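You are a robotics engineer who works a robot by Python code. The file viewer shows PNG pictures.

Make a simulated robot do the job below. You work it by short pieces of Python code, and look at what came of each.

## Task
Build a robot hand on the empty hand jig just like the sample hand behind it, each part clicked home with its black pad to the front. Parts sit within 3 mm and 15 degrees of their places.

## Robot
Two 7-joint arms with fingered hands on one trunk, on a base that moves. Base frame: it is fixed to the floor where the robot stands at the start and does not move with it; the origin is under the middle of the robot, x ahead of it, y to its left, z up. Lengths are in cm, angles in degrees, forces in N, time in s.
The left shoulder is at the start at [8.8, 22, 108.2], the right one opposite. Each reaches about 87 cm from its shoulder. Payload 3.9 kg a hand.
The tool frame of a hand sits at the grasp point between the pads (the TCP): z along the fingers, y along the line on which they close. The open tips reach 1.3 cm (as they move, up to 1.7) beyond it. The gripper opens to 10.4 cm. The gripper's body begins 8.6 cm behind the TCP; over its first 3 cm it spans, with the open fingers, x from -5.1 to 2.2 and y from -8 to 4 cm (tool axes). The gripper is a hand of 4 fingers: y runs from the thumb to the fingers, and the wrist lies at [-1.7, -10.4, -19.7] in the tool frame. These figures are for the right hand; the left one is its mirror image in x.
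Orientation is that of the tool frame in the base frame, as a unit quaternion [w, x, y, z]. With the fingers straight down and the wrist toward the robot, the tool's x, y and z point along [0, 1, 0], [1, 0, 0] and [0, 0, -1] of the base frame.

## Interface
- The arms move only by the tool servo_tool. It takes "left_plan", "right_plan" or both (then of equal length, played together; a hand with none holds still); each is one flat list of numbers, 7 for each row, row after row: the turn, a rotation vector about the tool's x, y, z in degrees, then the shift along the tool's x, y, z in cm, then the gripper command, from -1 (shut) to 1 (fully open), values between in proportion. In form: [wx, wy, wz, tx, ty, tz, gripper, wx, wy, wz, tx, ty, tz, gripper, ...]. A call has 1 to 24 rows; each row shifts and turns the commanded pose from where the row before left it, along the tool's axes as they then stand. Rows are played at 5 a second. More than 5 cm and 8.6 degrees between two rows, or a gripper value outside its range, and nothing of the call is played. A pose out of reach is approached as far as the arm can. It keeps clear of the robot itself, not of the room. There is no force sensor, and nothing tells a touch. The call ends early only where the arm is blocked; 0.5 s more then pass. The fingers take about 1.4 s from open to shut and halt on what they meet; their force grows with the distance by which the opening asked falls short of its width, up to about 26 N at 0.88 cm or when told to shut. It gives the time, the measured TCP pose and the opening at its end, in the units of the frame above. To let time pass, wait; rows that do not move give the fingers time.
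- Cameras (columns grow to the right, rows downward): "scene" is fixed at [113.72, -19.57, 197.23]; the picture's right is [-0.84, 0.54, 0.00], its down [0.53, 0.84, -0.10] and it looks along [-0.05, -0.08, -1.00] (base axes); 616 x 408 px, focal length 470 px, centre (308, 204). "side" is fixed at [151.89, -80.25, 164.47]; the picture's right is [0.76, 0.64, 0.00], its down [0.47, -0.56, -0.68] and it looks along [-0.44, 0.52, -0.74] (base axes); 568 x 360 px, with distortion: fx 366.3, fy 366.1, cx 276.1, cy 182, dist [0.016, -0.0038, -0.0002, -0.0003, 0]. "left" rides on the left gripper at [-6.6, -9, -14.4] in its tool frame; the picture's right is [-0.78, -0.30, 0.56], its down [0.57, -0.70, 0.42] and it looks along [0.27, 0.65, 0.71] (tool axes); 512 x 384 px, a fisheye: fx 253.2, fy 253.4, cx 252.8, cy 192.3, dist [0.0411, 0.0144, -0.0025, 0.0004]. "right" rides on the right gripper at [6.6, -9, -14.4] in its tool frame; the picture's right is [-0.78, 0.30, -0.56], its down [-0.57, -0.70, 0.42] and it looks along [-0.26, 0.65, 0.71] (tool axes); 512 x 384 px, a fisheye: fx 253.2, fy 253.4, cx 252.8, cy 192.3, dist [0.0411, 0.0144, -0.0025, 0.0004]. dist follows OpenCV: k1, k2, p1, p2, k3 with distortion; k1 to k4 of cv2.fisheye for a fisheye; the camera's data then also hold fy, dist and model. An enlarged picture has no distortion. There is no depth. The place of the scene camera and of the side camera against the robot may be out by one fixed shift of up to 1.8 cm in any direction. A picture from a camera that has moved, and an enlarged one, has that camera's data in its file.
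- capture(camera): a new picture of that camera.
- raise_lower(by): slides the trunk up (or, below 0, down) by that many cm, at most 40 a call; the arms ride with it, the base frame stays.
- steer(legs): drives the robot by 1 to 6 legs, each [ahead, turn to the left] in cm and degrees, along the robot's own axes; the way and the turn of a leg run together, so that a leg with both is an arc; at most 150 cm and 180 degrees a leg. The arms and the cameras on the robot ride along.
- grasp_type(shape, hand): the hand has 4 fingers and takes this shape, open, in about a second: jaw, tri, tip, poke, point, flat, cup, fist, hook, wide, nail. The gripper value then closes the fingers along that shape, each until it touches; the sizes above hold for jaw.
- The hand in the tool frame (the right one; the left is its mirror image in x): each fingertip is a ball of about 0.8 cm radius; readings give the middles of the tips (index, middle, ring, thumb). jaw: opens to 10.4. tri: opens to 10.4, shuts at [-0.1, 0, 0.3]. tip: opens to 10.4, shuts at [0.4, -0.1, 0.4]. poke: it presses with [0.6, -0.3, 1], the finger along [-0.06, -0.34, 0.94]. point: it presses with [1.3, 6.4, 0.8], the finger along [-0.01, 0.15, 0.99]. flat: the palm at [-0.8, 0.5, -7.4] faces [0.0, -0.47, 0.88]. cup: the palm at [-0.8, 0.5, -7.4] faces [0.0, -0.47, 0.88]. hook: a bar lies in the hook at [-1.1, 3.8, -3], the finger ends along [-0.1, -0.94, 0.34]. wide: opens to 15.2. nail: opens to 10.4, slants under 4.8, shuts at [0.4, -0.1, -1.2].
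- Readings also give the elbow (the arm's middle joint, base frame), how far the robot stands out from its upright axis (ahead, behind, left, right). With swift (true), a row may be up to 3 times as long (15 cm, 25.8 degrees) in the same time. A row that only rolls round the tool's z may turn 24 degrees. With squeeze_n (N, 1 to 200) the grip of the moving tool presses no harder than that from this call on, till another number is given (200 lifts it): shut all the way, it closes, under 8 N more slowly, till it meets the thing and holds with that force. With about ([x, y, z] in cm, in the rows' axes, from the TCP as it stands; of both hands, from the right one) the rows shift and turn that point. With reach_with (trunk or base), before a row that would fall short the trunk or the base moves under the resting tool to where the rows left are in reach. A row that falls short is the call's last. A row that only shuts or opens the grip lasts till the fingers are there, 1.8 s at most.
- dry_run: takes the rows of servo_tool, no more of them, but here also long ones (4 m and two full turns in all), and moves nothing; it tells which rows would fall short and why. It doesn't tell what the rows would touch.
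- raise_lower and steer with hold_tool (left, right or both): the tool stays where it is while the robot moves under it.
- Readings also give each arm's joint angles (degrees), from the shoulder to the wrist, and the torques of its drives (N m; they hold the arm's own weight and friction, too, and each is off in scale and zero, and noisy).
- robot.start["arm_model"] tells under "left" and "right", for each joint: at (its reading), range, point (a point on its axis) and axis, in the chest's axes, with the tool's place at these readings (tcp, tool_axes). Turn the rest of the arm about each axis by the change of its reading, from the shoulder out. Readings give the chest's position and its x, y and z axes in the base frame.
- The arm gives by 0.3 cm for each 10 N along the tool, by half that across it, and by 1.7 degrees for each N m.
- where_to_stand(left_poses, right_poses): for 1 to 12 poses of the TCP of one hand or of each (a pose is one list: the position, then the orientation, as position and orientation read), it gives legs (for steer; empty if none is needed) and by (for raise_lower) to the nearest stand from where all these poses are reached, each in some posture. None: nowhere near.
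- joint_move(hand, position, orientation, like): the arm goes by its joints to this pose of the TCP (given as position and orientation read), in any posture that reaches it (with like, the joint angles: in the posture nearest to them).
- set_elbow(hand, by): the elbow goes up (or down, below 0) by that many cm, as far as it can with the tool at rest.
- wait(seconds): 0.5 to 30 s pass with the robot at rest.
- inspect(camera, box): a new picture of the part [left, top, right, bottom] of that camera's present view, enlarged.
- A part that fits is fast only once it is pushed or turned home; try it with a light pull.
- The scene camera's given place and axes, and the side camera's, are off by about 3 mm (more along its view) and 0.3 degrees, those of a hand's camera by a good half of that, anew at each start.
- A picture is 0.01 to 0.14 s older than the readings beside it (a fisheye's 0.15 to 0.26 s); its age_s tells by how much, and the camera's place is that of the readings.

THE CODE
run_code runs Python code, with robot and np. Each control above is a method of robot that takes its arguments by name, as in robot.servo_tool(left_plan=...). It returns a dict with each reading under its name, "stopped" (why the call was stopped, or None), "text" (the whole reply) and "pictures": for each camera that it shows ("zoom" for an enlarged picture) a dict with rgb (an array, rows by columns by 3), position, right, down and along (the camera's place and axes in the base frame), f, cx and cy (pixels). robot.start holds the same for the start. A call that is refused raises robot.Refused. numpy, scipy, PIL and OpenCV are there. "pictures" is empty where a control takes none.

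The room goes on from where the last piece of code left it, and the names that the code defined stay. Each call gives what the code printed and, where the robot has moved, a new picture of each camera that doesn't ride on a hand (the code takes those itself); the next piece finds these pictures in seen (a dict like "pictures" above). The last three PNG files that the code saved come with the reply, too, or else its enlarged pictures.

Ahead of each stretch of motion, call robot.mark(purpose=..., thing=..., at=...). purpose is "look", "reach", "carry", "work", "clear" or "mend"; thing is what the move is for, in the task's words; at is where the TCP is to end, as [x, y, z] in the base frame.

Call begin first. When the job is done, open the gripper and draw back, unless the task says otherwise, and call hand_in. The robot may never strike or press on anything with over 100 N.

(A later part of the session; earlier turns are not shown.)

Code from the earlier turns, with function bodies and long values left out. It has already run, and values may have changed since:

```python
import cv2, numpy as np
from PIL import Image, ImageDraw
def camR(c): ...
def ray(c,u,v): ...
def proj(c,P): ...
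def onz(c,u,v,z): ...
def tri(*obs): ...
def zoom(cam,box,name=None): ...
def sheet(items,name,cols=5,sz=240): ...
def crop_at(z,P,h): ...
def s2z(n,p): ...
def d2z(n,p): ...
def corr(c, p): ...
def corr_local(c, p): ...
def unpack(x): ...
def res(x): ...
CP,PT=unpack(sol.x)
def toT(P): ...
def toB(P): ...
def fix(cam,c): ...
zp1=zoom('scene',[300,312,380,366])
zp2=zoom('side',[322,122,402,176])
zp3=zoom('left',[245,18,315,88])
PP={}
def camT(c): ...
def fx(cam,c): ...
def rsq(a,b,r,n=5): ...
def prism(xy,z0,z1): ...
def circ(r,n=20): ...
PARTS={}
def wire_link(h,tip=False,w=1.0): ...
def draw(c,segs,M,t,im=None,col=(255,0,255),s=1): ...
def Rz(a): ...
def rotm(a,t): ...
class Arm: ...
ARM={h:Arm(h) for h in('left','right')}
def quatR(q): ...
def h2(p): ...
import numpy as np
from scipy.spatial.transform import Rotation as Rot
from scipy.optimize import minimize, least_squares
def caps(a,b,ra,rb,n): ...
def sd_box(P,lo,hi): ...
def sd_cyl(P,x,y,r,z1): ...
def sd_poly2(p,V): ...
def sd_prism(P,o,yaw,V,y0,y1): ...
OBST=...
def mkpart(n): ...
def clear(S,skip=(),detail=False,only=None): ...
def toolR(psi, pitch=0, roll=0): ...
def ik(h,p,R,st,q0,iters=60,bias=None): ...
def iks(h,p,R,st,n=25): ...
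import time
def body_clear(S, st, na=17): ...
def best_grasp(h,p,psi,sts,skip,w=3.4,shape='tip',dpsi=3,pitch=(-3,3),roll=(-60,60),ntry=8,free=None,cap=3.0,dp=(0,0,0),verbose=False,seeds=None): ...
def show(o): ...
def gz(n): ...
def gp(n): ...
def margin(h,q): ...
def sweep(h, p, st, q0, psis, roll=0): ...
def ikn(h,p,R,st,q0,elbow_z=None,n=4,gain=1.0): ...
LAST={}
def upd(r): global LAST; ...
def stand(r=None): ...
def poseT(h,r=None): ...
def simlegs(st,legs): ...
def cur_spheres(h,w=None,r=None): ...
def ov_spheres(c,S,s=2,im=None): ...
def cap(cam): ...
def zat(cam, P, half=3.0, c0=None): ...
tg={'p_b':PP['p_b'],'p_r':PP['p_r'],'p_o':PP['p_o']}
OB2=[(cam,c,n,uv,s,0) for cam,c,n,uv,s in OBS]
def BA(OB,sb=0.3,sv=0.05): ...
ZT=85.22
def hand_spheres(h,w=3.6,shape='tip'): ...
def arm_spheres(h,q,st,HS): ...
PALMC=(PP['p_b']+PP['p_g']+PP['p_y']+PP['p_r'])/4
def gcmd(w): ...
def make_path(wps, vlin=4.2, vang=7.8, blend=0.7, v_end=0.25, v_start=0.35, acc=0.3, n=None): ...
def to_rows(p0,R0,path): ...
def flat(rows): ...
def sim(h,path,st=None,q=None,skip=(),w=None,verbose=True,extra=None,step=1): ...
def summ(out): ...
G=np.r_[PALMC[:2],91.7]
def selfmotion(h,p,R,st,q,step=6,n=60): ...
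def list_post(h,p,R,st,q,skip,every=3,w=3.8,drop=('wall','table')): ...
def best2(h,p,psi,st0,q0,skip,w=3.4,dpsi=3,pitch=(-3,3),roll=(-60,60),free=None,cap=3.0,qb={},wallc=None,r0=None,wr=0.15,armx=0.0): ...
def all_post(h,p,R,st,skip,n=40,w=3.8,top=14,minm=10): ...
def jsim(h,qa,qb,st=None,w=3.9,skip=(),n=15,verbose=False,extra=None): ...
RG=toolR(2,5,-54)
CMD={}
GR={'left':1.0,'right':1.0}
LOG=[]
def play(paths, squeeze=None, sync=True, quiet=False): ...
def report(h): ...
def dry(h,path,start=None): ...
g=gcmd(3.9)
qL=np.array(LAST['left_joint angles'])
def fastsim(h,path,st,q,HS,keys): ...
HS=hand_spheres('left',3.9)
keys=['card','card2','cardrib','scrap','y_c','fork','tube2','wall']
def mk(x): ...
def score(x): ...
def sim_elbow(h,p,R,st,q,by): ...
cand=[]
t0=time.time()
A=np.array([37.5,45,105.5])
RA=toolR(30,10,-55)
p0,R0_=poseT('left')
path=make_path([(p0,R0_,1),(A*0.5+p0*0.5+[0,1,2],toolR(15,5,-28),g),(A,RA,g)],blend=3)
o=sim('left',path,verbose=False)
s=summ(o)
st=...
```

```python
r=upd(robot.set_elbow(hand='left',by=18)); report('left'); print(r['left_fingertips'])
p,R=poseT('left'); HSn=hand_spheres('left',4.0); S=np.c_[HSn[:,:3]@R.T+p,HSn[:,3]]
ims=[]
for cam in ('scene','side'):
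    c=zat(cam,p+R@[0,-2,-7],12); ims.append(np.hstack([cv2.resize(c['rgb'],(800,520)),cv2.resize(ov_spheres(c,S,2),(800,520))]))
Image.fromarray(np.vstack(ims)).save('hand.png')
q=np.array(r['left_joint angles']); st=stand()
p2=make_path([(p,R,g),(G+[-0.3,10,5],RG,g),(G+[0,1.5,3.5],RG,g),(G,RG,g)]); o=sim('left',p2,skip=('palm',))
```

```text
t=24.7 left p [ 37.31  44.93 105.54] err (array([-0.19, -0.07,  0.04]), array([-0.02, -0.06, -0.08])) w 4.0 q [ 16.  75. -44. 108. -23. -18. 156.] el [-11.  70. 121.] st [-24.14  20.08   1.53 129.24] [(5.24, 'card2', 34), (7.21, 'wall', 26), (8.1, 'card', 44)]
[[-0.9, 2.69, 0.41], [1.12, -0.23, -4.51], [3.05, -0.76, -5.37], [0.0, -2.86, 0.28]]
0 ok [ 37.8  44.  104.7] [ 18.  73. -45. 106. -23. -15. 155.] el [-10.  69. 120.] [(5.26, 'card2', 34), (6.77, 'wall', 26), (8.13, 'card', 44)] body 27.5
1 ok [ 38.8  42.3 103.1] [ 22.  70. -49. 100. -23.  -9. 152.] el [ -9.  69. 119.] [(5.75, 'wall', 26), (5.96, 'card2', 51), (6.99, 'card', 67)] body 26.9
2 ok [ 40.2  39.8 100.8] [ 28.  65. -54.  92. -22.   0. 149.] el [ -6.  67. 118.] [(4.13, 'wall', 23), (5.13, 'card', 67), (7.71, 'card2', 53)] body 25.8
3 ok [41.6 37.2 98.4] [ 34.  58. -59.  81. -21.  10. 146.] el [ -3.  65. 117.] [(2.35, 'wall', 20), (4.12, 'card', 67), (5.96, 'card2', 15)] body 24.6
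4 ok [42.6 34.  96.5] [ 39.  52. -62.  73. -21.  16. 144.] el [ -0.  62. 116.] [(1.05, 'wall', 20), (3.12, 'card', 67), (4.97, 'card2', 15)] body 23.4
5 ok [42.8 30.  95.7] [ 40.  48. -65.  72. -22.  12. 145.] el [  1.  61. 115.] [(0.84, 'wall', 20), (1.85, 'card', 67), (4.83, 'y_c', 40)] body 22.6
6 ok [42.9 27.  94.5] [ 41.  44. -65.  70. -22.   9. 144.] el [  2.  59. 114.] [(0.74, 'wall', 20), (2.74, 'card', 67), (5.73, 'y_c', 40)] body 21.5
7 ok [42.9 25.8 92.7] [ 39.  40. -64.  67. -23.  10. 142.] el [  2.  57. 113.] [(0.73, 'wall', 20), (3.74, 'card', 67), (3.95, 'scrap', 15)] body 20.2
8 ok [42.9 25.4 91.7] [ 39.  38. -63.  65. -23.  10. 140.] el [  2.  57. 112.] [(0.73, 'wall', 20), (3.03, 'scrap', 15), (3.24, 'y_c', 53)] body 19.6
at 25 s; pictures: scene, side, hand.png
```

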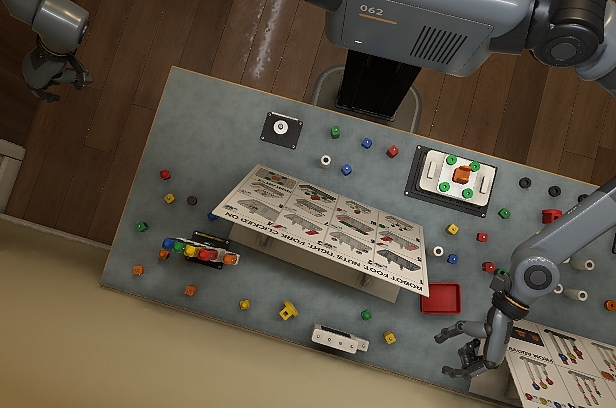

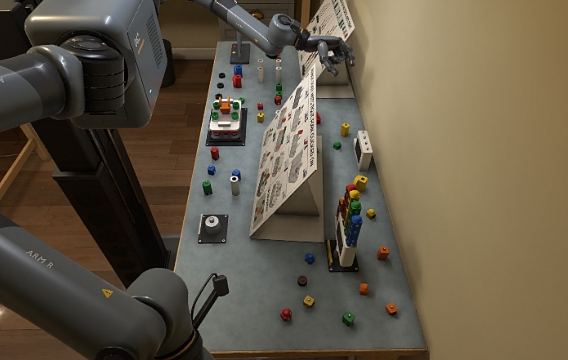

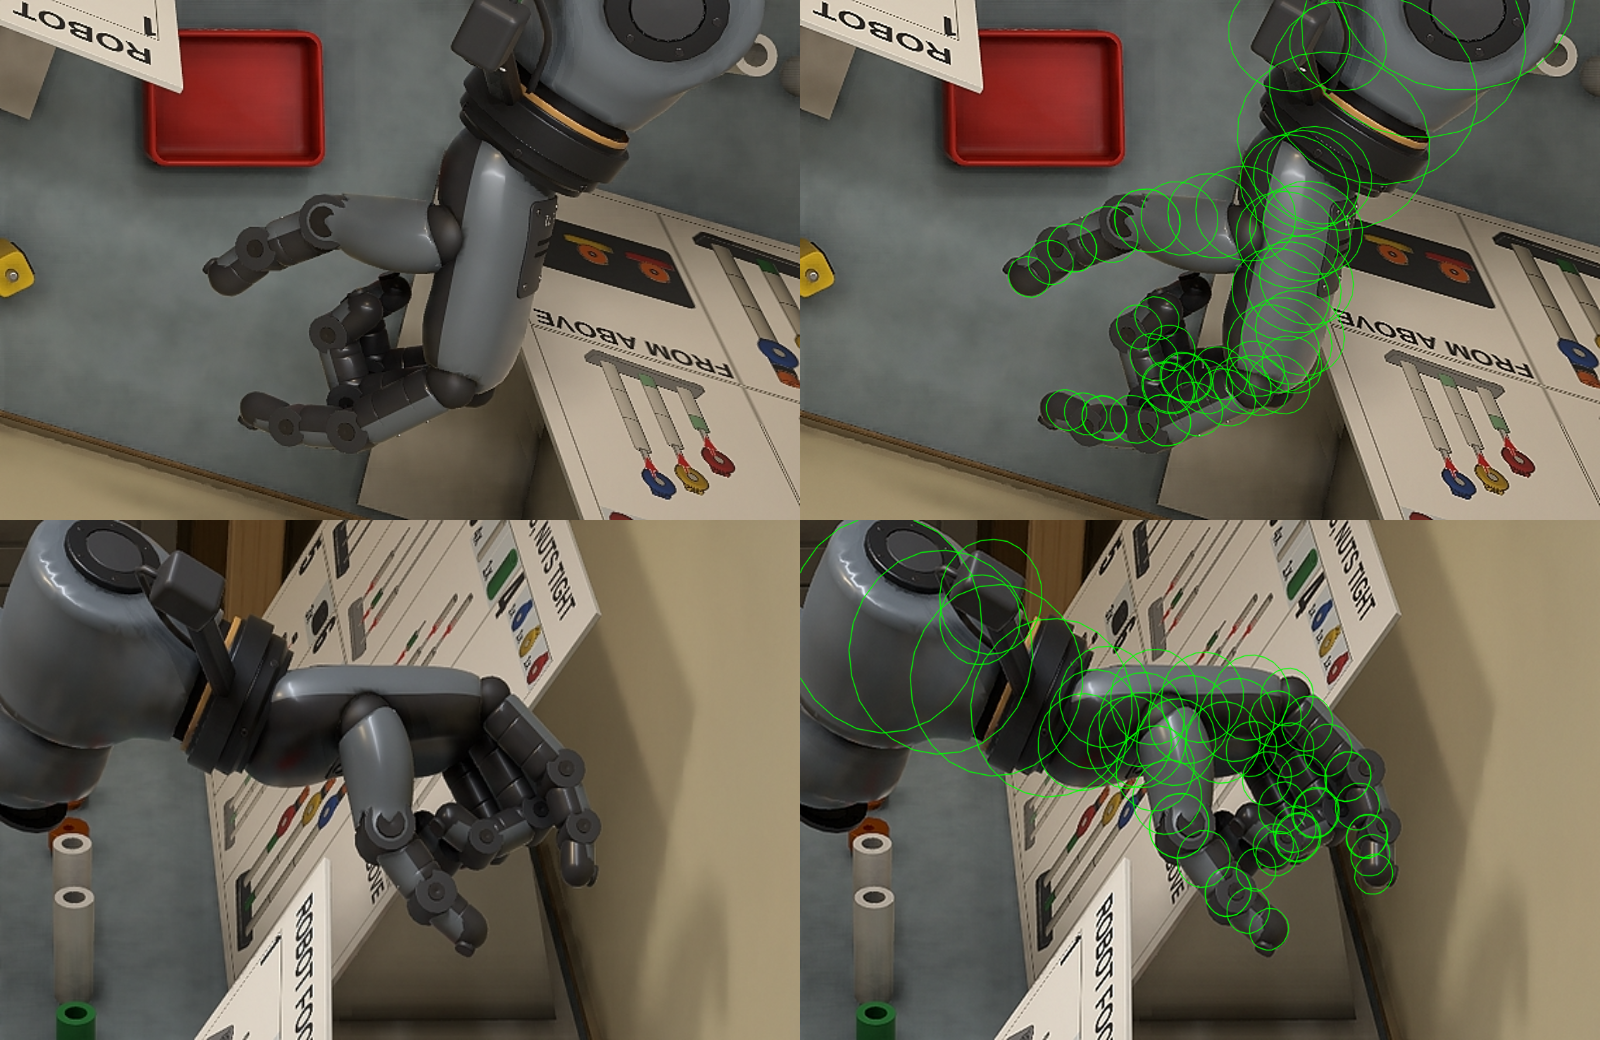

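```python
cs=zat('scene',p+R@[0,-2,-7],12); cd=zat('side',p+R@[0,-2,-7],12)
def a_(u,v): return ((u+.5)*616/800-.5,(v+.5)*408/520-.5)
def b_(u,v): return ((u+.5)*568/800-.5,(v-520+.5)*357/520-.5)
for n,a,b in [('idx pip',(346,433),(565,769)),('idx dip',(286,428),(582,826)),('idx mcp',(449,387),(493,694)),('idx tip',(257,409),(577,868)),('th ip',(252,246),(436,891)),('th mp',(321,219),(389,826)),('th base',(444,232),(365,714)),('th tip',(227,276),(468,930)),('mid dip',(327,332),(484,835)),('mid pip',(345,402),(538,809)),('cam',(483,30),(190,585))]:
    P,e=tri((cs,*a_(*a)),(cd,*b_(*b))); print(n,(P-p)@R,np.round(e,2))
print(LAST['right_fingertips'])
c=cap('left'); Image.fromarray(cv2.resize(c['rgb'],None,fx=2,fy=2,interpolation=cv2.INTER_CUBIC)).save('l.png')
```

```text
idx pip [-2.17  3.98 -3.38] [0.03 0.03]
idx dip [-1.99  3.43 -0.92] [0.04 0.04]
idx mcp [-1.74  2.99 -7.84] [0.03 0.03]
idx tip [-1.27  2.62  0.39] [0. 0.]
th ip [-1.39 -3.85 -1.6 ] [0.03 0.03]
th mp [-1.6  -4.34 -4.93] [0.02 0.02]
th base [-1.73 -2.81 -9.62] [0.07 0.07]
th tip [-0.32 -2.83  0.29] [0.01 0.01]
mid dip [-0.03  0.24 -3.08] [0.02 0.02]
mid pip [-0.14  3.08 -2.94] [0.01 0.01]
cam [ -7.83  -9.98 -15.4 ] [0.01 0.01]
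[[0.87, 2.49, 0.44], [-1.11, -0.43, -4.62], [-2.99, -0.73, -5.43], [0.05, -2.7, 0.22]]
at 25 s; pictures: l.png
```

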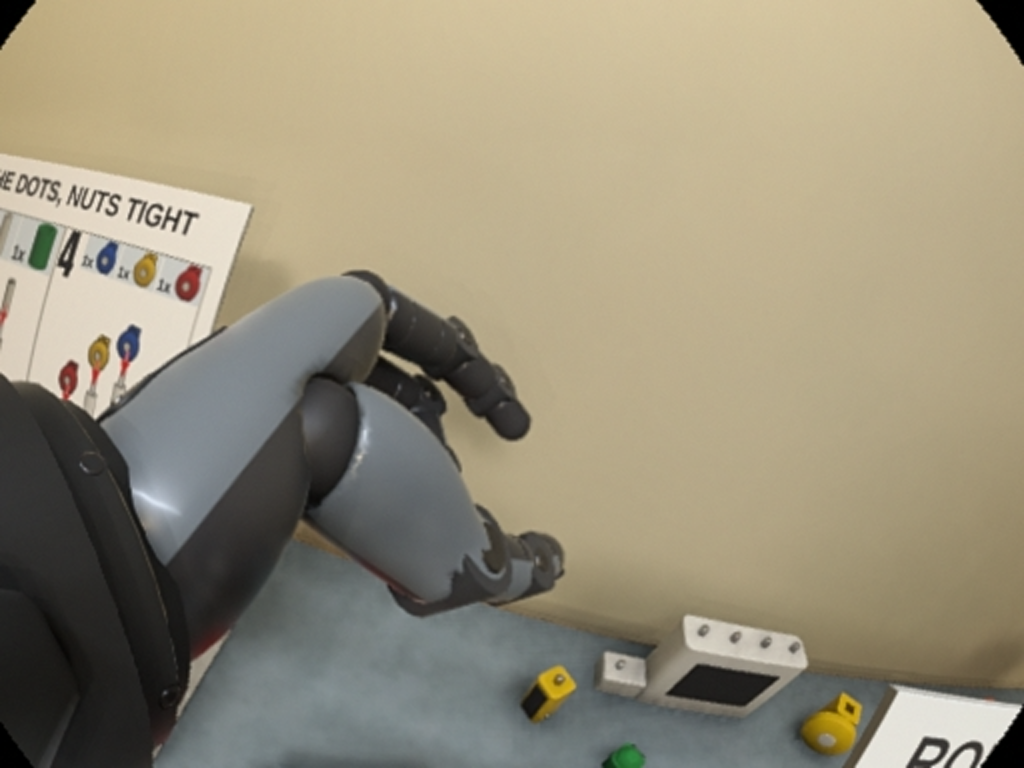

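```python
def hand_spheres(h,w=3.6,shape='tip'):
    yi=w/2+0.70; yt=-(w/2+0.87); xi=0.76+0.04*w
    pip=[1.2,3.98+0.29*(yi-2.69),-3.4]; dip=[1.05,3.43+0.75*(yi-2.69),-0.95]
    mp=[0.6,-4.34+0.12*(yt+2.86),-4.93]; ip=[0.3,-3.85+0.45*(yt+2.86),-1.6]
    S=[caps([1.2,3.0,-7.9],pip,1.1,.97,4),caps(pip,dip,.97,.88,3),caps(dip,[xi,yi,.42],.88,.8,3)]
    S+=[caps([-1.15,3.45,-8.1],[-1.15,3.05,-2.95],1.1,.98,4),caps([-1.15,3.05,-2.95],[-1.12,.24,-3.08],.98,.88,3)]
    S+=[caps([-3.55,3.0,-8.2],[-3.3,2.4,-3.6],1.1,.98,4),caps([-3.3,2.4,-3.6],[-3.1,-.3,-3.9],.98,.88,3)]
    S+=[caps([0.9,-2.9,-9.4],mp,1.7,1.25,4),caps(mp,ip,1.25,.98,3),caps(ip,[0,yt,.28],.98,.8,3)]
    for x in(-3.3,-1.3,0.6): S+=[caps([x,1.8,-8.9],[x,-4.2,-11.8],1.7,2.0,4)]
    S+=[caps([-1.7,-6,-13.8],[-1.7,-10.4,-19.7],3.7,4.3,4)]
    S+=[np.array([[7.3,-9.9,-15.4,2.0],[3.8,-9,-16,1.5],[-1.12,-.3,-4.55,.85],[-3.02,-.76,-5.4,.85]])]
    S=np.vstack(S)
    if h=='left': S[:,0]*=-1
    return S
TIPS=[17+i for i in (7,8,9,31,32,33)]
def pinch(h,w=2.1):
    s=1 if h=='right' else -1
    mid=np.array([s*0.41,-0.08,0.35]); y=np.array([s*(0.76+0.03*w),w+1.55,0]); y/=np.linalg.norm(y); z=np.array([0,0,1.]); return mid,np.c_[np.cross(y,z),y,z]
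def tfp(h,P,phi,pitch=0,roll=0,w=2.1):
    mid,K=pinch(h,w); R=toolR(phi,pitch,roll)@K.T
    return np.array(P,float)-R@mid,R
def palm_sd(P,c,z0):
    d=np.minimum(sd_box(P,[c[0]-1.38,c[1]-5,z0],[c[0]+1.35,c[1]+5,z0+7.98]),sd_box(P,[c[0]-1.25,c[1]+4,z0],[c[0]+1.25,c[1]+8.2,z0+2.15]))
    for y,zz in((-3.75,8.6),(-1.25,8.6),(1.25,8.6),(3.75,8.6),(7.1,2.75)): d=np.minimum(d,np.maximum(sd_cyl(P,c[0],c[1]+y,.3,z0+zz),z0-P[:,2]))
    return d
OBST['palm']=lambda P:palm_sd(P,PALMC,ZT)
st=stand(); p,R=poseT('left'); g=gcmd(3.7)
for roll,dy,phi,pit in ((-54,2.7,6,5),(-48,2.7,6,5),(-54,2.7,8,6)):
    GP=np.r_[PALMC[0]-0.1,PALMC[1]+dy,ZT+7.0]
    pg,RG=tfp('left',GP,phi,pit,roll,2.8); ap=-RG[:,2]*np.array([0,1,1])
    path=make_path([(p,R,g),(pg+[-0.3,9,5.5],RG,g),(pg+ap*3,RG,g),(pg,RG,g)])
    o=sim('left',path,verbose=False,w=3.7); S=arm_spheres('left',o[-1][1],st,hand_spheres('left',3.7))[0]
    print(roll,summ(o)); print('   end',clear(np.delete(S,TIPS,0),detail=True), OBST['palm'](S[[26,50],:3])-S[[26,50],3])
```

```text
-54 ('ok', [(0.4, 'palm', 26), (0.7, 'wall', 20), (2.62, 'y_c', 40), (2.69, 'card', 67)], 'body 22.6', 'q', array([ 44.,  47., -75.,  76.,  -7.,  -3., 146.]), 'el', array([  2.,  60., 116.]), 'maxdq', np.float64(11.0))
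   end [(0.49, 'palm', 30), (0.71, 'wall', 20), (2.62, 'y_c', 64), (2.89, 'card', 16)] [0.4  0.59]
-48 ('ok', [(0.39, 'palm', 33), (0.7, 'wall', 20), (1.43, 'card', 15), (3.12, 'y_c', 40)], 'body 23.7', 'q', array([ 51.,  50., -83.,  81.,  -0., -10., 142.]), 'el', array([  4.,  60., 118.]), 'maxdq', np.float64(14.0))
   end [(0.39, 'palm', 30), (0.71, 'wall', 20), (1.43, 'card', 15), (3.16, 'y_c', 37)] [0.4  0.58]
-54 ('ok', [(0.39, 'palm', 26), (0.87, 'wall', 20), (2.1, 'card', 67), (2.59, 'y_c', 40)], 'body 22.2', 'q', array([ 42.,  47., -72.,  77.,  -9.,  -6., 146.]), 'el', array([  1.,  60., 115.]), 'maxdq', np.float64(10.0))
   end [(0.47, 'palm', 30), (0.88, 'wall', 20), (2.16, 'card', 16), (2.6, 'y_c', 64)] [0.39 0.57]
at 25 s; pictures: none, as the robot has not moved
```

```python
GP=np.r_[PALMC[0]-0.1,PALMC[1]+2.7,ZT+7.0]
pg,RG=tfp('left',GP,6.5,5,-54,2.8); ap=-RG[:,2]*np.array([0,1,1])
path=make_path([(p,R,gcmd(4.0)),(pg+[-0.8,10,6],RG,g),(pg+ap*4+[-0.3,0,0.5],RG,g)])
o=sim('left',path,verbose=False,w=3.7); s=summ(o); print(s)
if s[0]=='ok' and s[1][0][0]>0.5 and dry('left',path):
    r=play({'left':path}); print(r['left_fingertips'])
    cl=cap('left'); items=[]; Z3={}
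    for n in ('p_b','p_g','p_y','p_r','p_o'): tg[n]=PP[n]
    for n in PARTS: tg[n]=np.r_[PARTS[n]['xy'],PARTS[n]['top']]
    c=zat('left',PALMC+[0,1,-1],7.5,cl); Z3['palm']=c
    im=cv2.resize(c['rgb'],None,fx=2,fy=2,interpolation=cv2.INTER_CUBIC)
    for n in ('p_b','p_g','p_y','p_r'):
        u,v=(proj(c,PP[n])[0]+.5)*2-.5; cv2.circle(im,(int(u),int(v)),2,(255,0,255),1); print(n,u,v)
    Image.fromarray(np.hstack([im,cv2.resize(cl['rgb'],(1365,1024))[:,400:1100]])).save('l.png')
```

```text
('ok', [(1.04, 'wall', 20), (1.7, 'palm', 50), (1.89, 'card', 67), (3.78, 'y_c', 39)], 'body 24.5', 'q', array([ 46.,  55., -76.,  82.,  -6.,  -2., 149.]), 'el', array([  1.,  63., 119.]), 'maxdq', np.float64(10.0))
STOP/EXTRA None {"left joints allow a turn about the tool's z of": [70.0, -40.0]}
t=26.7 left p [42.86 31.77 95.07] err (array([ 0.38, -0.06,  0.14]), array([-0.22,  0.05, -0.  ])) w 3.81 q [ 46.  54. -76.  82.   1.  -3. 141.] el [  2.  62. 118.] st [-24.13  20.05   1.53 129.23] [(0.65, 'wall', 20), (1.58, 'palm', 50), (2.26, 'card', 67)]
[[-0.93, 2.48, 0.35], [1.02, -0.33, -4.55], [3.05, -0.76, -5.37], [-0.06, -2.81, 0.29]]
p_b 715.6212065022585 432.3882851665833
p_g 594.2325666556917 418.1844233633433
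p_y 462.8722298060841 401.3854435128444
p_r 323.3811943317994 384.6238406987069
at 27 s; pictures: scene, side, l.png
```

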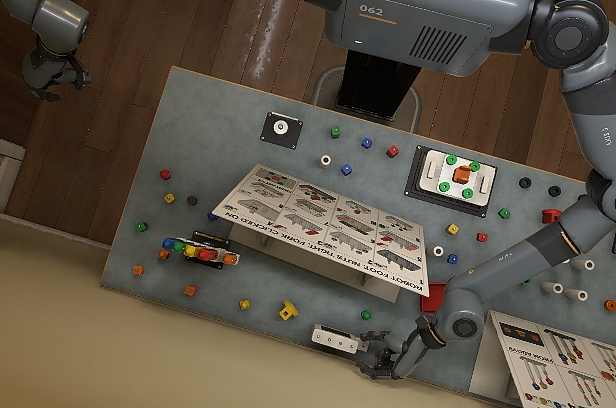

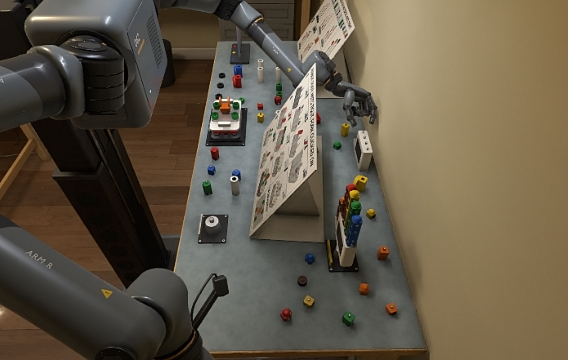

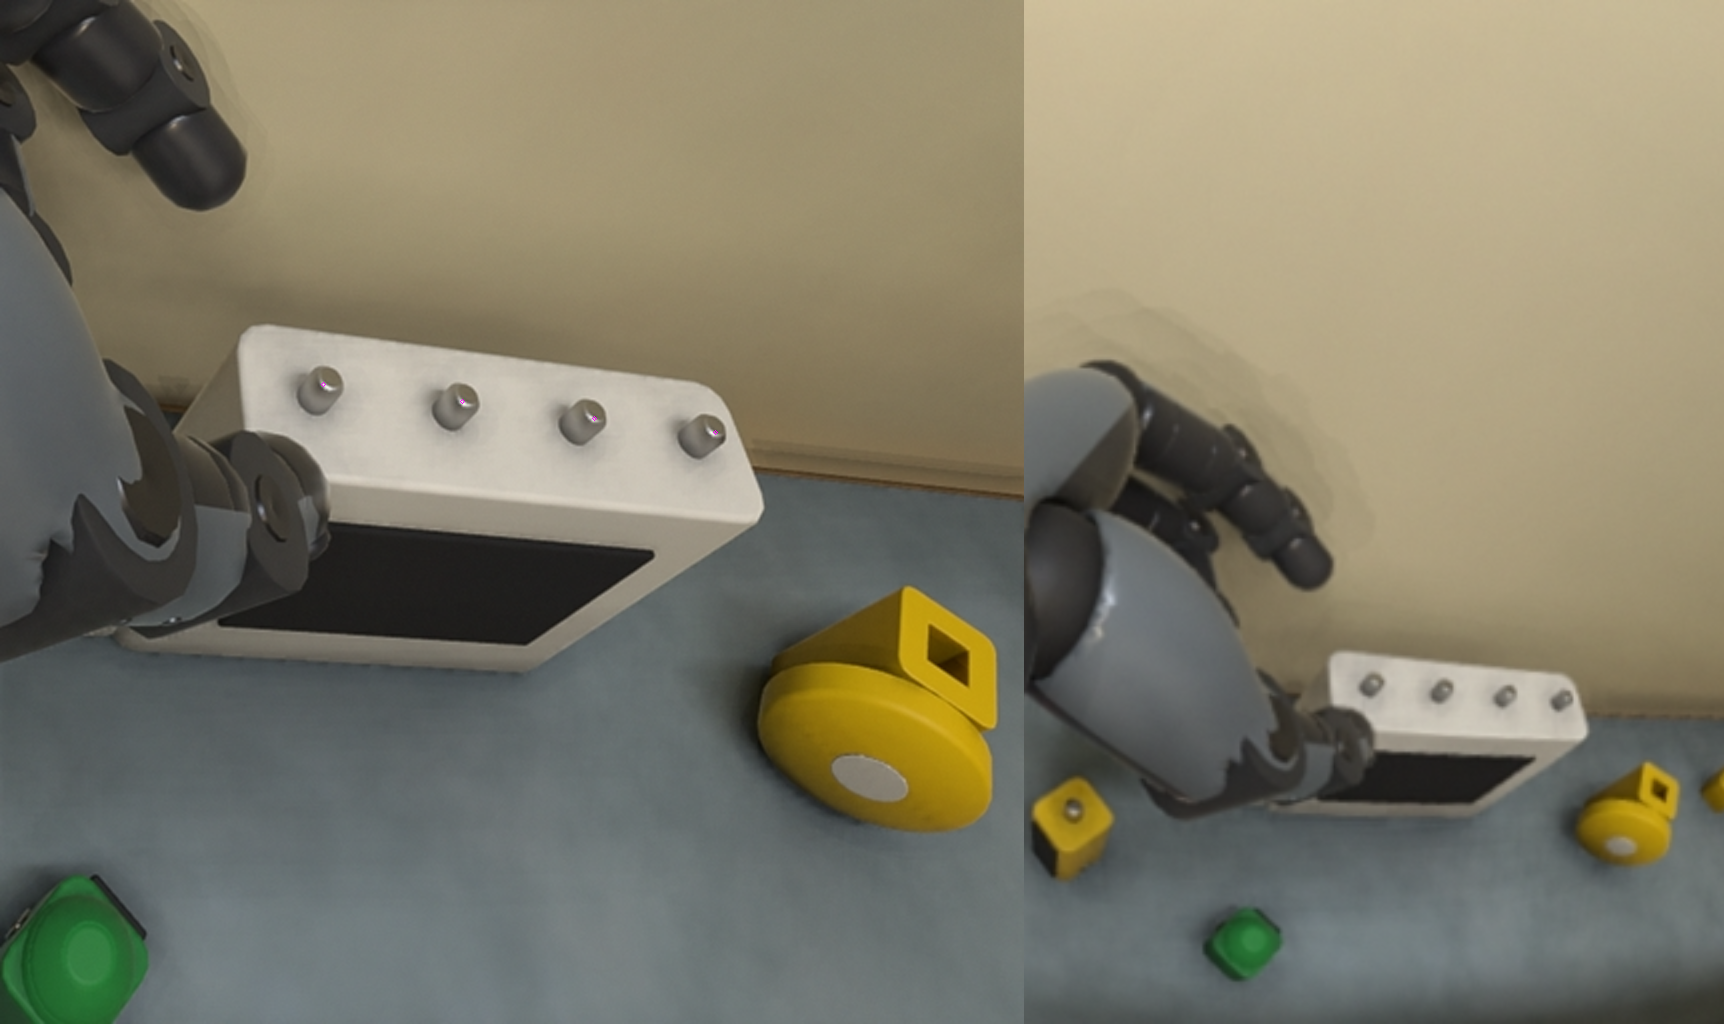

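```python
p,R=poseT('left'); tips=np.array(LAST['left_fingertips'])@R.T+p
c=Z3['palm']
for n,uv in {'p_r':(328,377),'p_y':(465,393),'p_g':(595,410),'p_b':(714,424),'g_b':(90,958)}.items():
    OB2.append(('left',c['raw'],n,h2(uv),1.0 if n!='g_b' else 2.5,2))
ims=[]; ZT_={}
for cam in ('scene','side','left'):
    c=zat(cam,(tips[0]+tips[3])/2,4.5); ZT_[cam]=c
    im=ov_spheres(c,np.c_[tips[[0,3]],[.8,.8]],1.5); ims.append(np.pad(im,((0,768-im.shape[0]),(0,0),(0,0))))
Image.fromarray(np.hstack([ims[0][:,150:780],ims[1][:,100:750],ims[2]])).save('tips.png')
A3=BA(OB2,0.001)
for n in ('jpeg','p_b','p_r','y_c','b_d','y_a'): print(n,toT(PT[n]),toT(A3[3][n]))
```

```text
cost 37.581466356447535 {'scene': array([ 1.18,  0.38, -0.1 , -0.43,  0.05, -0.14]), 'side': array([ 1.54,  0.26,  0.3 ,  0.01, -0.07,  0.16]), 'left': array([ 0.13, -0.1 , -0.32,  0.14, -0.15,  0.06]), 'right': array([-0.05, -0.16,  0.14, -0.01,  0.12,  0.11])} base [ 0.  0. -0.] views {('left', 0): array([-0.01, -0.02, -0.  ,  0.01, -0.  ,  0.02]), ('left', 1): array([ 0.04,  0.02,  0.  ,  0.02, -0.03, -0.02]), ('left', 2): array([-0.04, -0.02,  0.01, -0.  ,  0.01, -0.02]), ('right', 0): array([-0.  ,  0.02,  0.01,  0.01,  0.01, -0.02]), ('right', 1): array([ 0.02,  0.01, -0.01,  0.  , -0.02,  0.01])}
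side y_b 0 [ 1.7 -0.1]
side g_b 0 [ 1.93 -0.56]
right y_c 0 [-1.57 -0.55]
right g_b 0 [2.67 1.37]
right y_b 1 [-1.58  0.29]
left g_b 2 [-1.56 -0.07]
jpeg [-0.1   0.16 89.87] [-0.04  0.09 89.92]
p_b [42.92 21.66 93.8 ] [43.   21.65 93.82]
p_r [42.96 29.15 93.81] [43.03 29.14 93.84]
y_c [39.55 37.54 90.06] [39.62 37.53 90.09]
b_d [18.36 47.45 87.4 ] [18.4  47.44 87.43]
y_a [ 23.25 -20.55  87.4 ] [ 23.35 -20.62  87.43]
at 27 s; pictures: none, as the robot has not moved
```

View /workdir/runs/start0/tips.png

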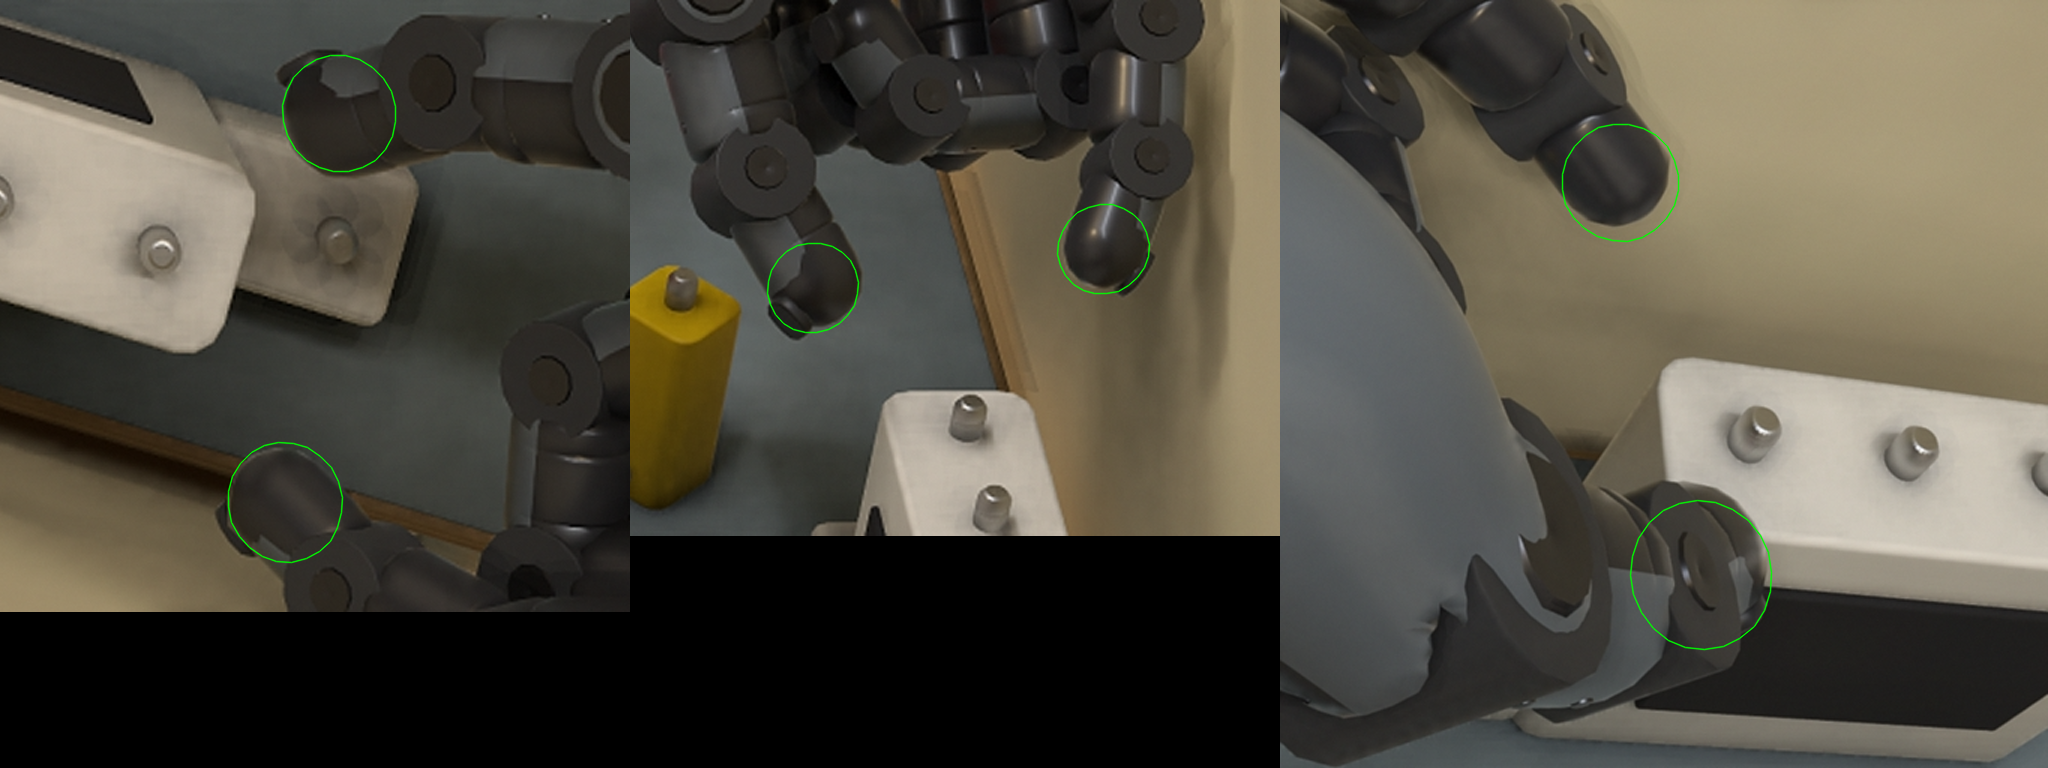

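```python
ANCH={'tipi':toB(tips[0]),'tipt':toB(tips[3])}; PT.update(ANCH)
for cam,n,k,d in (('scene','tipt',3,(0,-1)),('scene','tipi',0,(0,1)),('side','tipt',3,(2,-4)),('side','tipi',0,(2,-4)),('left','tipi',0,(-4,-10))):
    c=ZT_[cam]; OB2.append((cam,c['raw'],n,tuple(proj(c,tips[k])[0]+np.array(d)/1.5),1.5,2))
def BA(OB,sv=0.05):
    pn=sorted({o[2] for o in OB}); views=sorted({(o[0],o[5]) for o in OB if o[0] in('left','right')}); nv=len(views)
    def un(x):
        sh=x[:3]; cp={'scene':x[3:9].copy(),'side':x[9:15].copy(),'left':x[15:21],'right':x[21:27]}
        cp['scene'][:3]+=sh; cp['side'][:3]+=sh
        return cp,{v:x[27+6*i:33+6*i] for i,v in enumerate(views)},{n:x[27+6*nv+3*i:30+6*nv+3*i] for i,n in enumerate(pn)}
    def res(x):
        cp,V,P=un(x); r=[]
        for cam,c,n,uv,s,k in OB:
            cc=corr(c,cp[cam]) if cam in('scene','side') else corr(corr_local(c,cp[cam]),V[cam,k])
            Q=camR(cc)@(P[n]-cc['position']); r+=[(cc['f']*Q[0]/Q[2]+cc['cx']-uv[0])/s,(cc['f']*Q[1]/Q[2]+cc['cy']-uv[1])/s]
        r+=list(x[:3]/1.2)+list(x[3:6]/.3)+list(x[6:9]/.25)+list(x[9:12]/.3)+list(x[12:15]/.25)+list(x[15:27]/.17)+list(x[27:27+6*nv]/sv)
        for g in (['y_a','r_c','g_d','b_d'],['js1','js2','js3','js4'],['p_b','p_g','p_y','p_r']):
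            zz=np.array([P[n][2] for n in g]); r+=list((zz-zz.mean())/.03)
        for n,a in ANCH.items(): r+=list((P[n]-a)/.06)
        return np.array(r)
    s=least_squares(res,np.r_[np.zeros(27+6*nv),np.concatenate([PT[n] for n in pn])]); cp,V,P=un(s.x)
    print('cost',s.cost,cp); return cp,P
CP,P_=BA(OB2); dz=np.mean([P_[n][2]-PT[n][2] for n in PARTS]); PT.update(P_); ZT+=dz
for n,p_ in PARTS.items():
    P=toT(PT[n]); p_['xy']=P[:2].copy(); p_['top']=P[2]; p_['h']=P[2]-ZT-0.6; OBST[n]=mkpart(n)
for n in PP: PP[n]=toT(PT[n])
PALMC=(PP['p_b']+PP['p_g']+PP['p_y']+PP['p_r'])/4; JIG=toT(PT['jpeg'])
print(ZT,PALMC,JIG)
GP=np.r_[PALMC[0]-0.05,PALMC[1]+2.7,ZT+7.0]
pg,RG=tfp('left',GP,6.5,5,-54,2.8); p,R=poseT('left')
path=make_path([(p,R,g),(pg,RG,g)],vlin=2.0)
o=sim('left',path,verbose=False,w=3.7); print(summ(o))
r=play({'left':path}); print(r['left_fingertips'])
def view(P,h='left',half=4.5,name='v.png',cams=('scene','side'),s=1.0,extra=None):
    ims=[]; C={}
    for cam in cams+(h,):
        c=zat(cam,P,half); C[cam]=c; im=c['rgb'].copy()
        if extra: im=extra(c)
        H,W=im.shape[:2]; im=im[:,(W-H)//2:(W-H)//2+H]; ims.append(cv2.resize(im,(int(512*s),)*2,interpolation=cv2.INTER_CUBIC))
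    Image.fromarray(np.hstack(ims)).save(name); return C
C=view(GP+[0,-1,0],half=6)
```

```text
cost 41.922895532566415 {'scene': array([ 1.11,  0.36, -0.13, -0.44,  0.05, -0.18]), 'side': array([ 1.45,  0.21,  0.26, -0.01, -0.06,  0.12]), 'left': array([ 0.16, -0.02, -0.32,  0.17, -0.14,  0.1 ]), 'right': array([-0.1 , -0.1 ,  0.12, -0.04,  0.13,  0.14])}
85.20935061519984 [42.93 25.38 93.8 ] [-0.14  0.12 89.88]
('ok', [(0.45, 'palm', 26), (0.66, 'wall', 20), (2.01, 'card', 15), (2.64, 'y_c', 70)], 'body 22.5', 'q', array([ 43.,  47., -74.,  78.,  -1.,  -5., 139.]), 'el', array([  2.,  60., 115.]), 'maxdq', np.float64(2.0))
STOP/EXTRA None {"left joints allow a turn about the tool's z of": [70.0, -50.0]}
t=28.0 left p [42.59 28.65 91.96] err (array([-0.24,  0.05, -0.12]), array([-0.16, -0.03,  0.05])) w 3.81 q [ 43.  47. -73.  78.  -1.  -5. 138.] el [  2.  60. 115.] st [-24.16  20.08   1.53 129.23] [(0.3, 'palm', 26), (0.88, 'wall', 20), (1.76, 'card', 15)]
[[-0.93, 2.48, 0.35], [1.02, -0.33, -4.55], [3.05, -0.76, -5.37], [-0.06, -2.81, 0.29]]
at 28 s; pictures: scene, side, v.png
```

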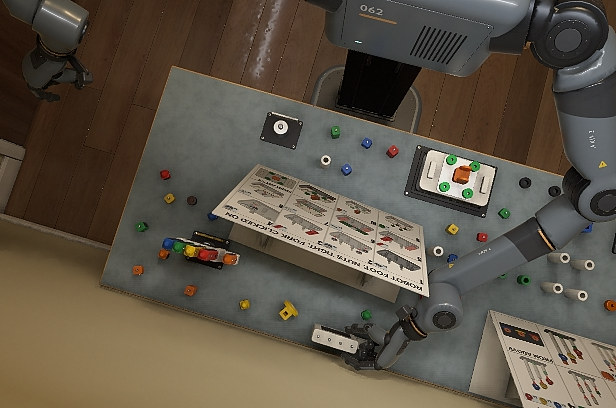

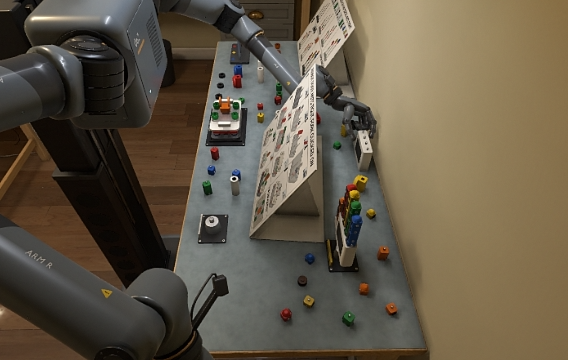

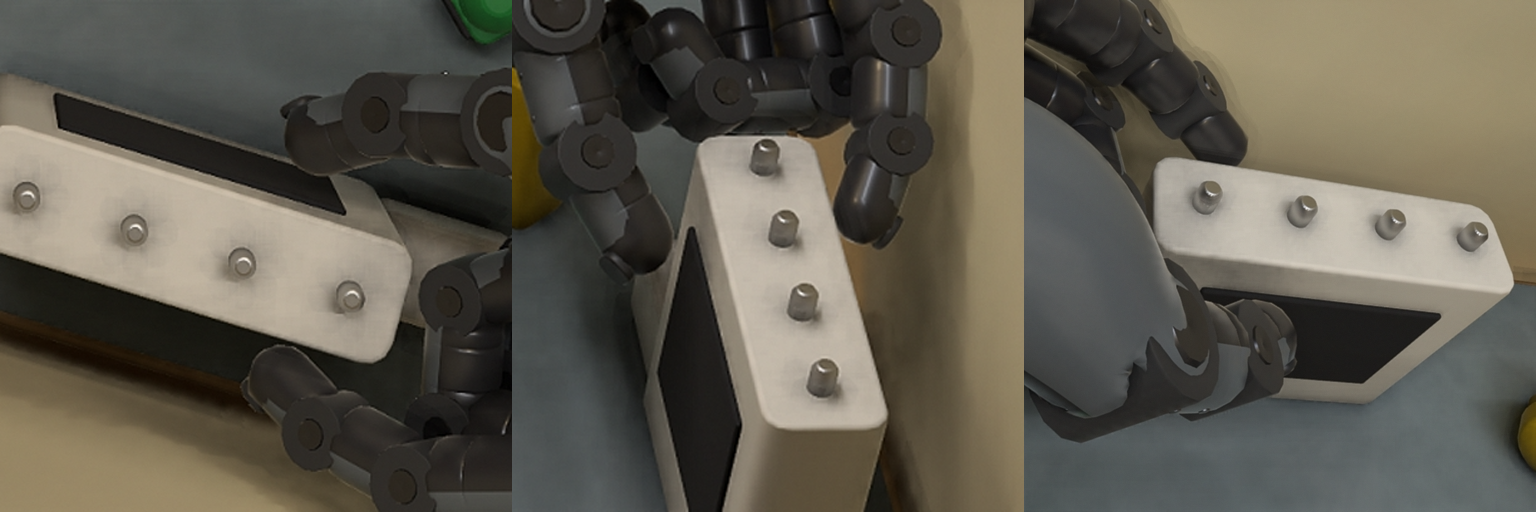

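```python
CMD['left']=(CMD['left'][0]-np.array([0.19,-0.13,0.18]),CMD['left'][1])
import functools
_play=play
def play(paths,squeeze=None,sync=False,quiet=False):
    n=max(len(p) for p in paths.values()); rows={}
    for h,path in paths.items():
        path=list(path)+[path[-1]]*(n-len(path))
        p0,R0=poseT(h) if (sync or h not in CMD) else CMD[h]
        rows[h]=to_rows(p0,R0,path); CMD[h]=(path[-1][0].copy(),path[-1][1].copy()); GR[h]=path[-1][2]
    k=(n+23)//24; m=(n+k-1)//k
    for i in range(0,n,m):
        kw={h+'_plan':flat(rw[i:i+m]) for h,rw in rows.items()}
        if squeeze: kw['squeeze_n']=squeeze
        r=upd(robot.servo_tool(**kw))
        extra={k_:v for k_,v in r.items() if k_ not in robot.start and 'allow a turn' not in k_}
        if r['stopped'] or extra:
            print('STOP/EXTRA',r['stopped'],extra)
            if r['stopped'] or any('reach' in k_ for k_ in extra):
                for h in paths: CMD[h]=poseT(h); report(h)
                raise RuntimeError('move stopped')
    for h in paths:
        LOG.append((h,paths[h],r))
        if not quiet: report(h)
    return r
pg2=pg+[0.05,0,0]
r=play({'left':[(pg2,RG,gcmd(3.3)),(pg2,RG,-1)]},squeeze=26); print(r['left_fingertips'])
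C=view(GP+[0,-1,0],half=6,name='v1.png')
robot.mark(purpose='carry',thing='palm',at=list(toB([0,3,96])))
r=play({'left':[(pg2+[-0.1,0,0.6],RG,-1),(pg2+[-0.3,0.3,1.5],RG,-1)]}); print(r['left_fingertips'])
C2=view(GP+[0,-1,0],half=7,name='v2.png')
```

```text
t=29.2 left p [42.93 28.49 92.25] err (array([ 0.05, -0.12,  0.17]), array([ 0.13, -0.03, -0.01])) w 2.73 q [ 44.  47. -74.  78.   0.  -5. 138.] el [  2.  60. 116.] st [-24.16  20.06   1.53 129.23] [(0.0, 'palm', 26), (0.79, 'wall', 20), (1.7, 'card', 15)]
[[-0.77, 1.7, 0.33], [1.03, -0.33, -4.79], [3.01, -0.72, -5.6], [0.16, -1.88, 0.25]]
t=30.1 left p [42.5  28.95 93.7 ] err (array([-0.09,  0.04,  0.12]), array([0.33, 0.14, 0.08])) w 2.21 q [ 45.  50. -75.  82.   1.  -6. 139.] el [  2.  61. 117.] st [-24.16  20.08   1.54 129.23] [(0.04, 'palm', 26), (1.17, 'wall', 20), (1.46, 'card', 15)]
[[-0.77, 1.7, 0.33], [1.1, -0.33, -5.66], [3.01, -0.56, -6.31], [0.39, -1.87, 0.17]]
at 30 s; pictures: scene, side, v1.png, v2.png
```

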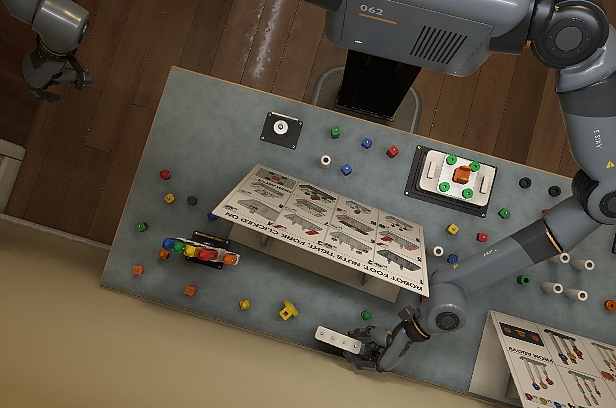

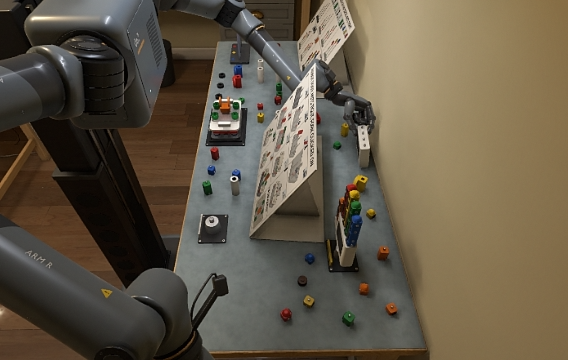

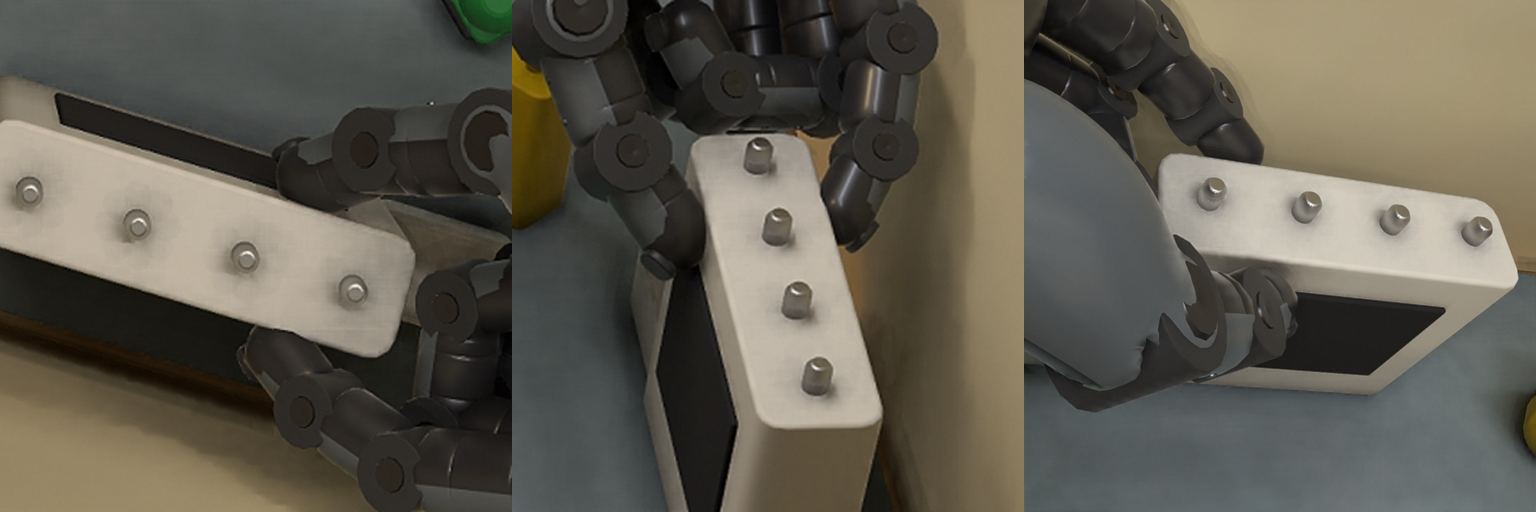

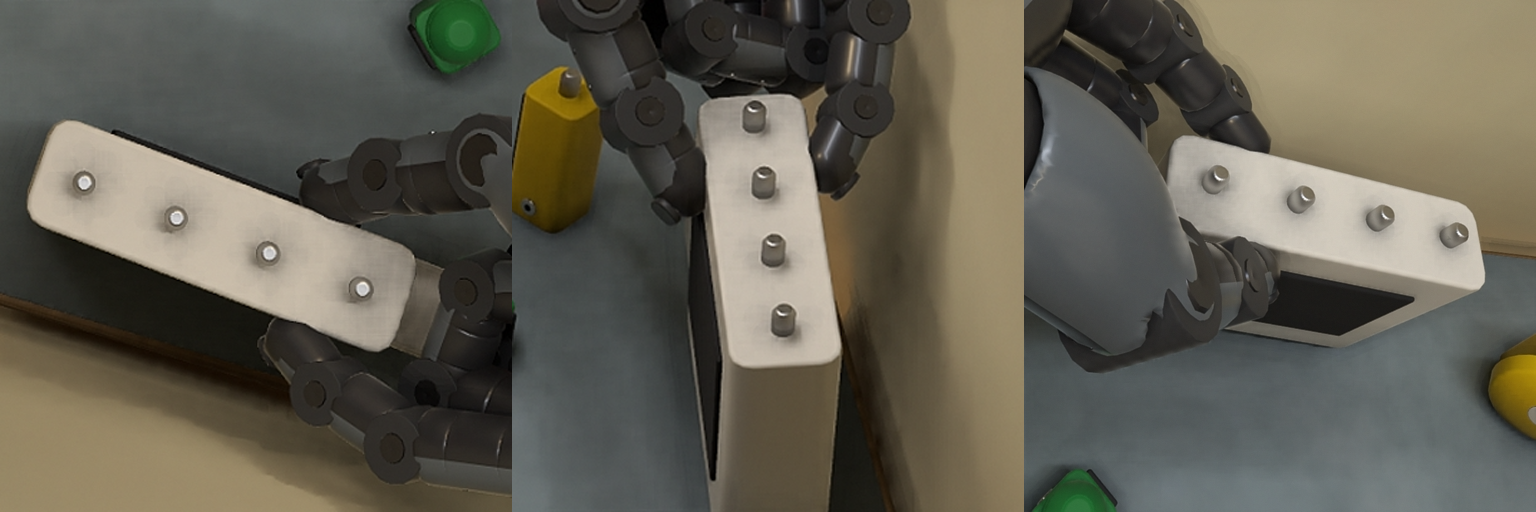

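```python
c1,c2,c3=fx('scene',zp1),fx('side',zp2),fx('left',zp3)
def q_(p,ox=0,oy=0): return ((p[0]+.5)/1.5-.5-ox,(p[1]+.5)/1.5-.5-oy)
PM={'b':np.array([0,-3.75,8.59]),'g':np.array([0,-1.25,8.59]),'y':np.array([0,1.25,8.59]),'r':np.array([0,3.75,8.59]),'o':PP['p_o']-[PALMC[0],PALMC[1],ZT]}
O_=np.r_[PALMC[:2],ZT]
for n,a,b,c in [('tr',(254,195),(420,913),(1310,213)),('tl',(591,297),(385,765),(1231,370)),('br',(248,155),(394,1022),(1371,336)),('bl',(577,250),(358,875),(1299,486))]:
    P,e=tri((c1,*q_(a)),(c2,*q_(b,0,408)),(c3,*q_(c,616,0))); print(n,P-O_,np.round(e,2)); PM[n]=P-O_
print(PM['o'])
def vpx(C,cam,u,v,s=1.0):
    k=list(C).index(cam); H,W=C[cam]['rgb'].shape[:2]; f=H/(512*s)
    return ((u-k*512*s+.5)*f-.5+(W-H)//2,(v+.5)*f-.5)
def pnp(obs,t0,R0=np.eye(3),sig_r=30):
    def res(x):
        Rm=Rot.from_rotvec(np.radians(x[3:])).as_matrix()@R0
        return np.r_[np.concatenate([proj(c,Rm@m+x[:3])[0]-uv for c,m,uv in obs]),x[3:]/sig_r]
    s=least_squares(res,np.r_[t0,0,0,0]); print('pnp res',np.abs(s.fun[:-3]).max().round(1),s.fun[:-3].std().round(1))
    return s.x[:3],Rot.from_rotvec(np.radians(s.x[3:])).as_matrix()@R0
ob=[(C2[cam],PM[n],vpx(C2,cam,*uv)) for cam,n,uv in [('scene','b',(85,183)),('scene','g',(176,218)),('scene','y',(268,253)),('scene','r',(362,289)),('side','r',(754,109)),('side','y',(764,174)),('side','g',(773,242)),('side','b',(784,312)),('left','r',(1220,173)),('left','y',(1305,193)),('left','g',(1384,211)),('left','b',(1460,229)),('left','tr',(1414,298)),('left','br',(1347,336)),('side','tr',(721,362)),('side','br',(714,480))]]
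tp,Rp=pnp(ob,O_+[0,0,1.5]); print(tp,np.degrees(Rot.from_matrix(Rp).as_rotvec()))
corners=np.array([[sx*1.35,y,z] for sx in(-1,1) for y,z in((-5,0),(8.2,0),(-5,8),(5,8))]); print(corners@Rp.T+tp)
p,R=poseT('left'); print((np.array(LAST['left_fingertips'])[[0,3]]@R.T+p-tp)@Rp)
```

```text
tr [-1.43 -3.33  6.51] [0.01 0.01 0.02]
tl [-1.34  3.44  6.46] [0.05 0.04 0.03]
br [-1.46 -3.33  2.  ] [0.05 0.03 0.03]
bl [-1.47  3.46  1.97] [0.11 0.09 0.07]
[0.06 7.12 2.75]
pnp res 4.0 1.3
[43.38 26.17 86.42] [ 2.03 -7.46 -4.17]
[[41.69 21.29 86.05]
 [42.62 34.45 86.57]
 [40.65 21.05 93.97]
 [41.35 31.01 94.37]
 [44.36 21.09 86.39]
 [45.29 34.25 86.92]
 [43.32 20.84 94.32]
 [44.02 30.81 94.72]]
[[ 1.74  2.83  7.32]
 [-2.    2.52  7.22]]
at 30 s; pictures: none, as the robot has not moved
```

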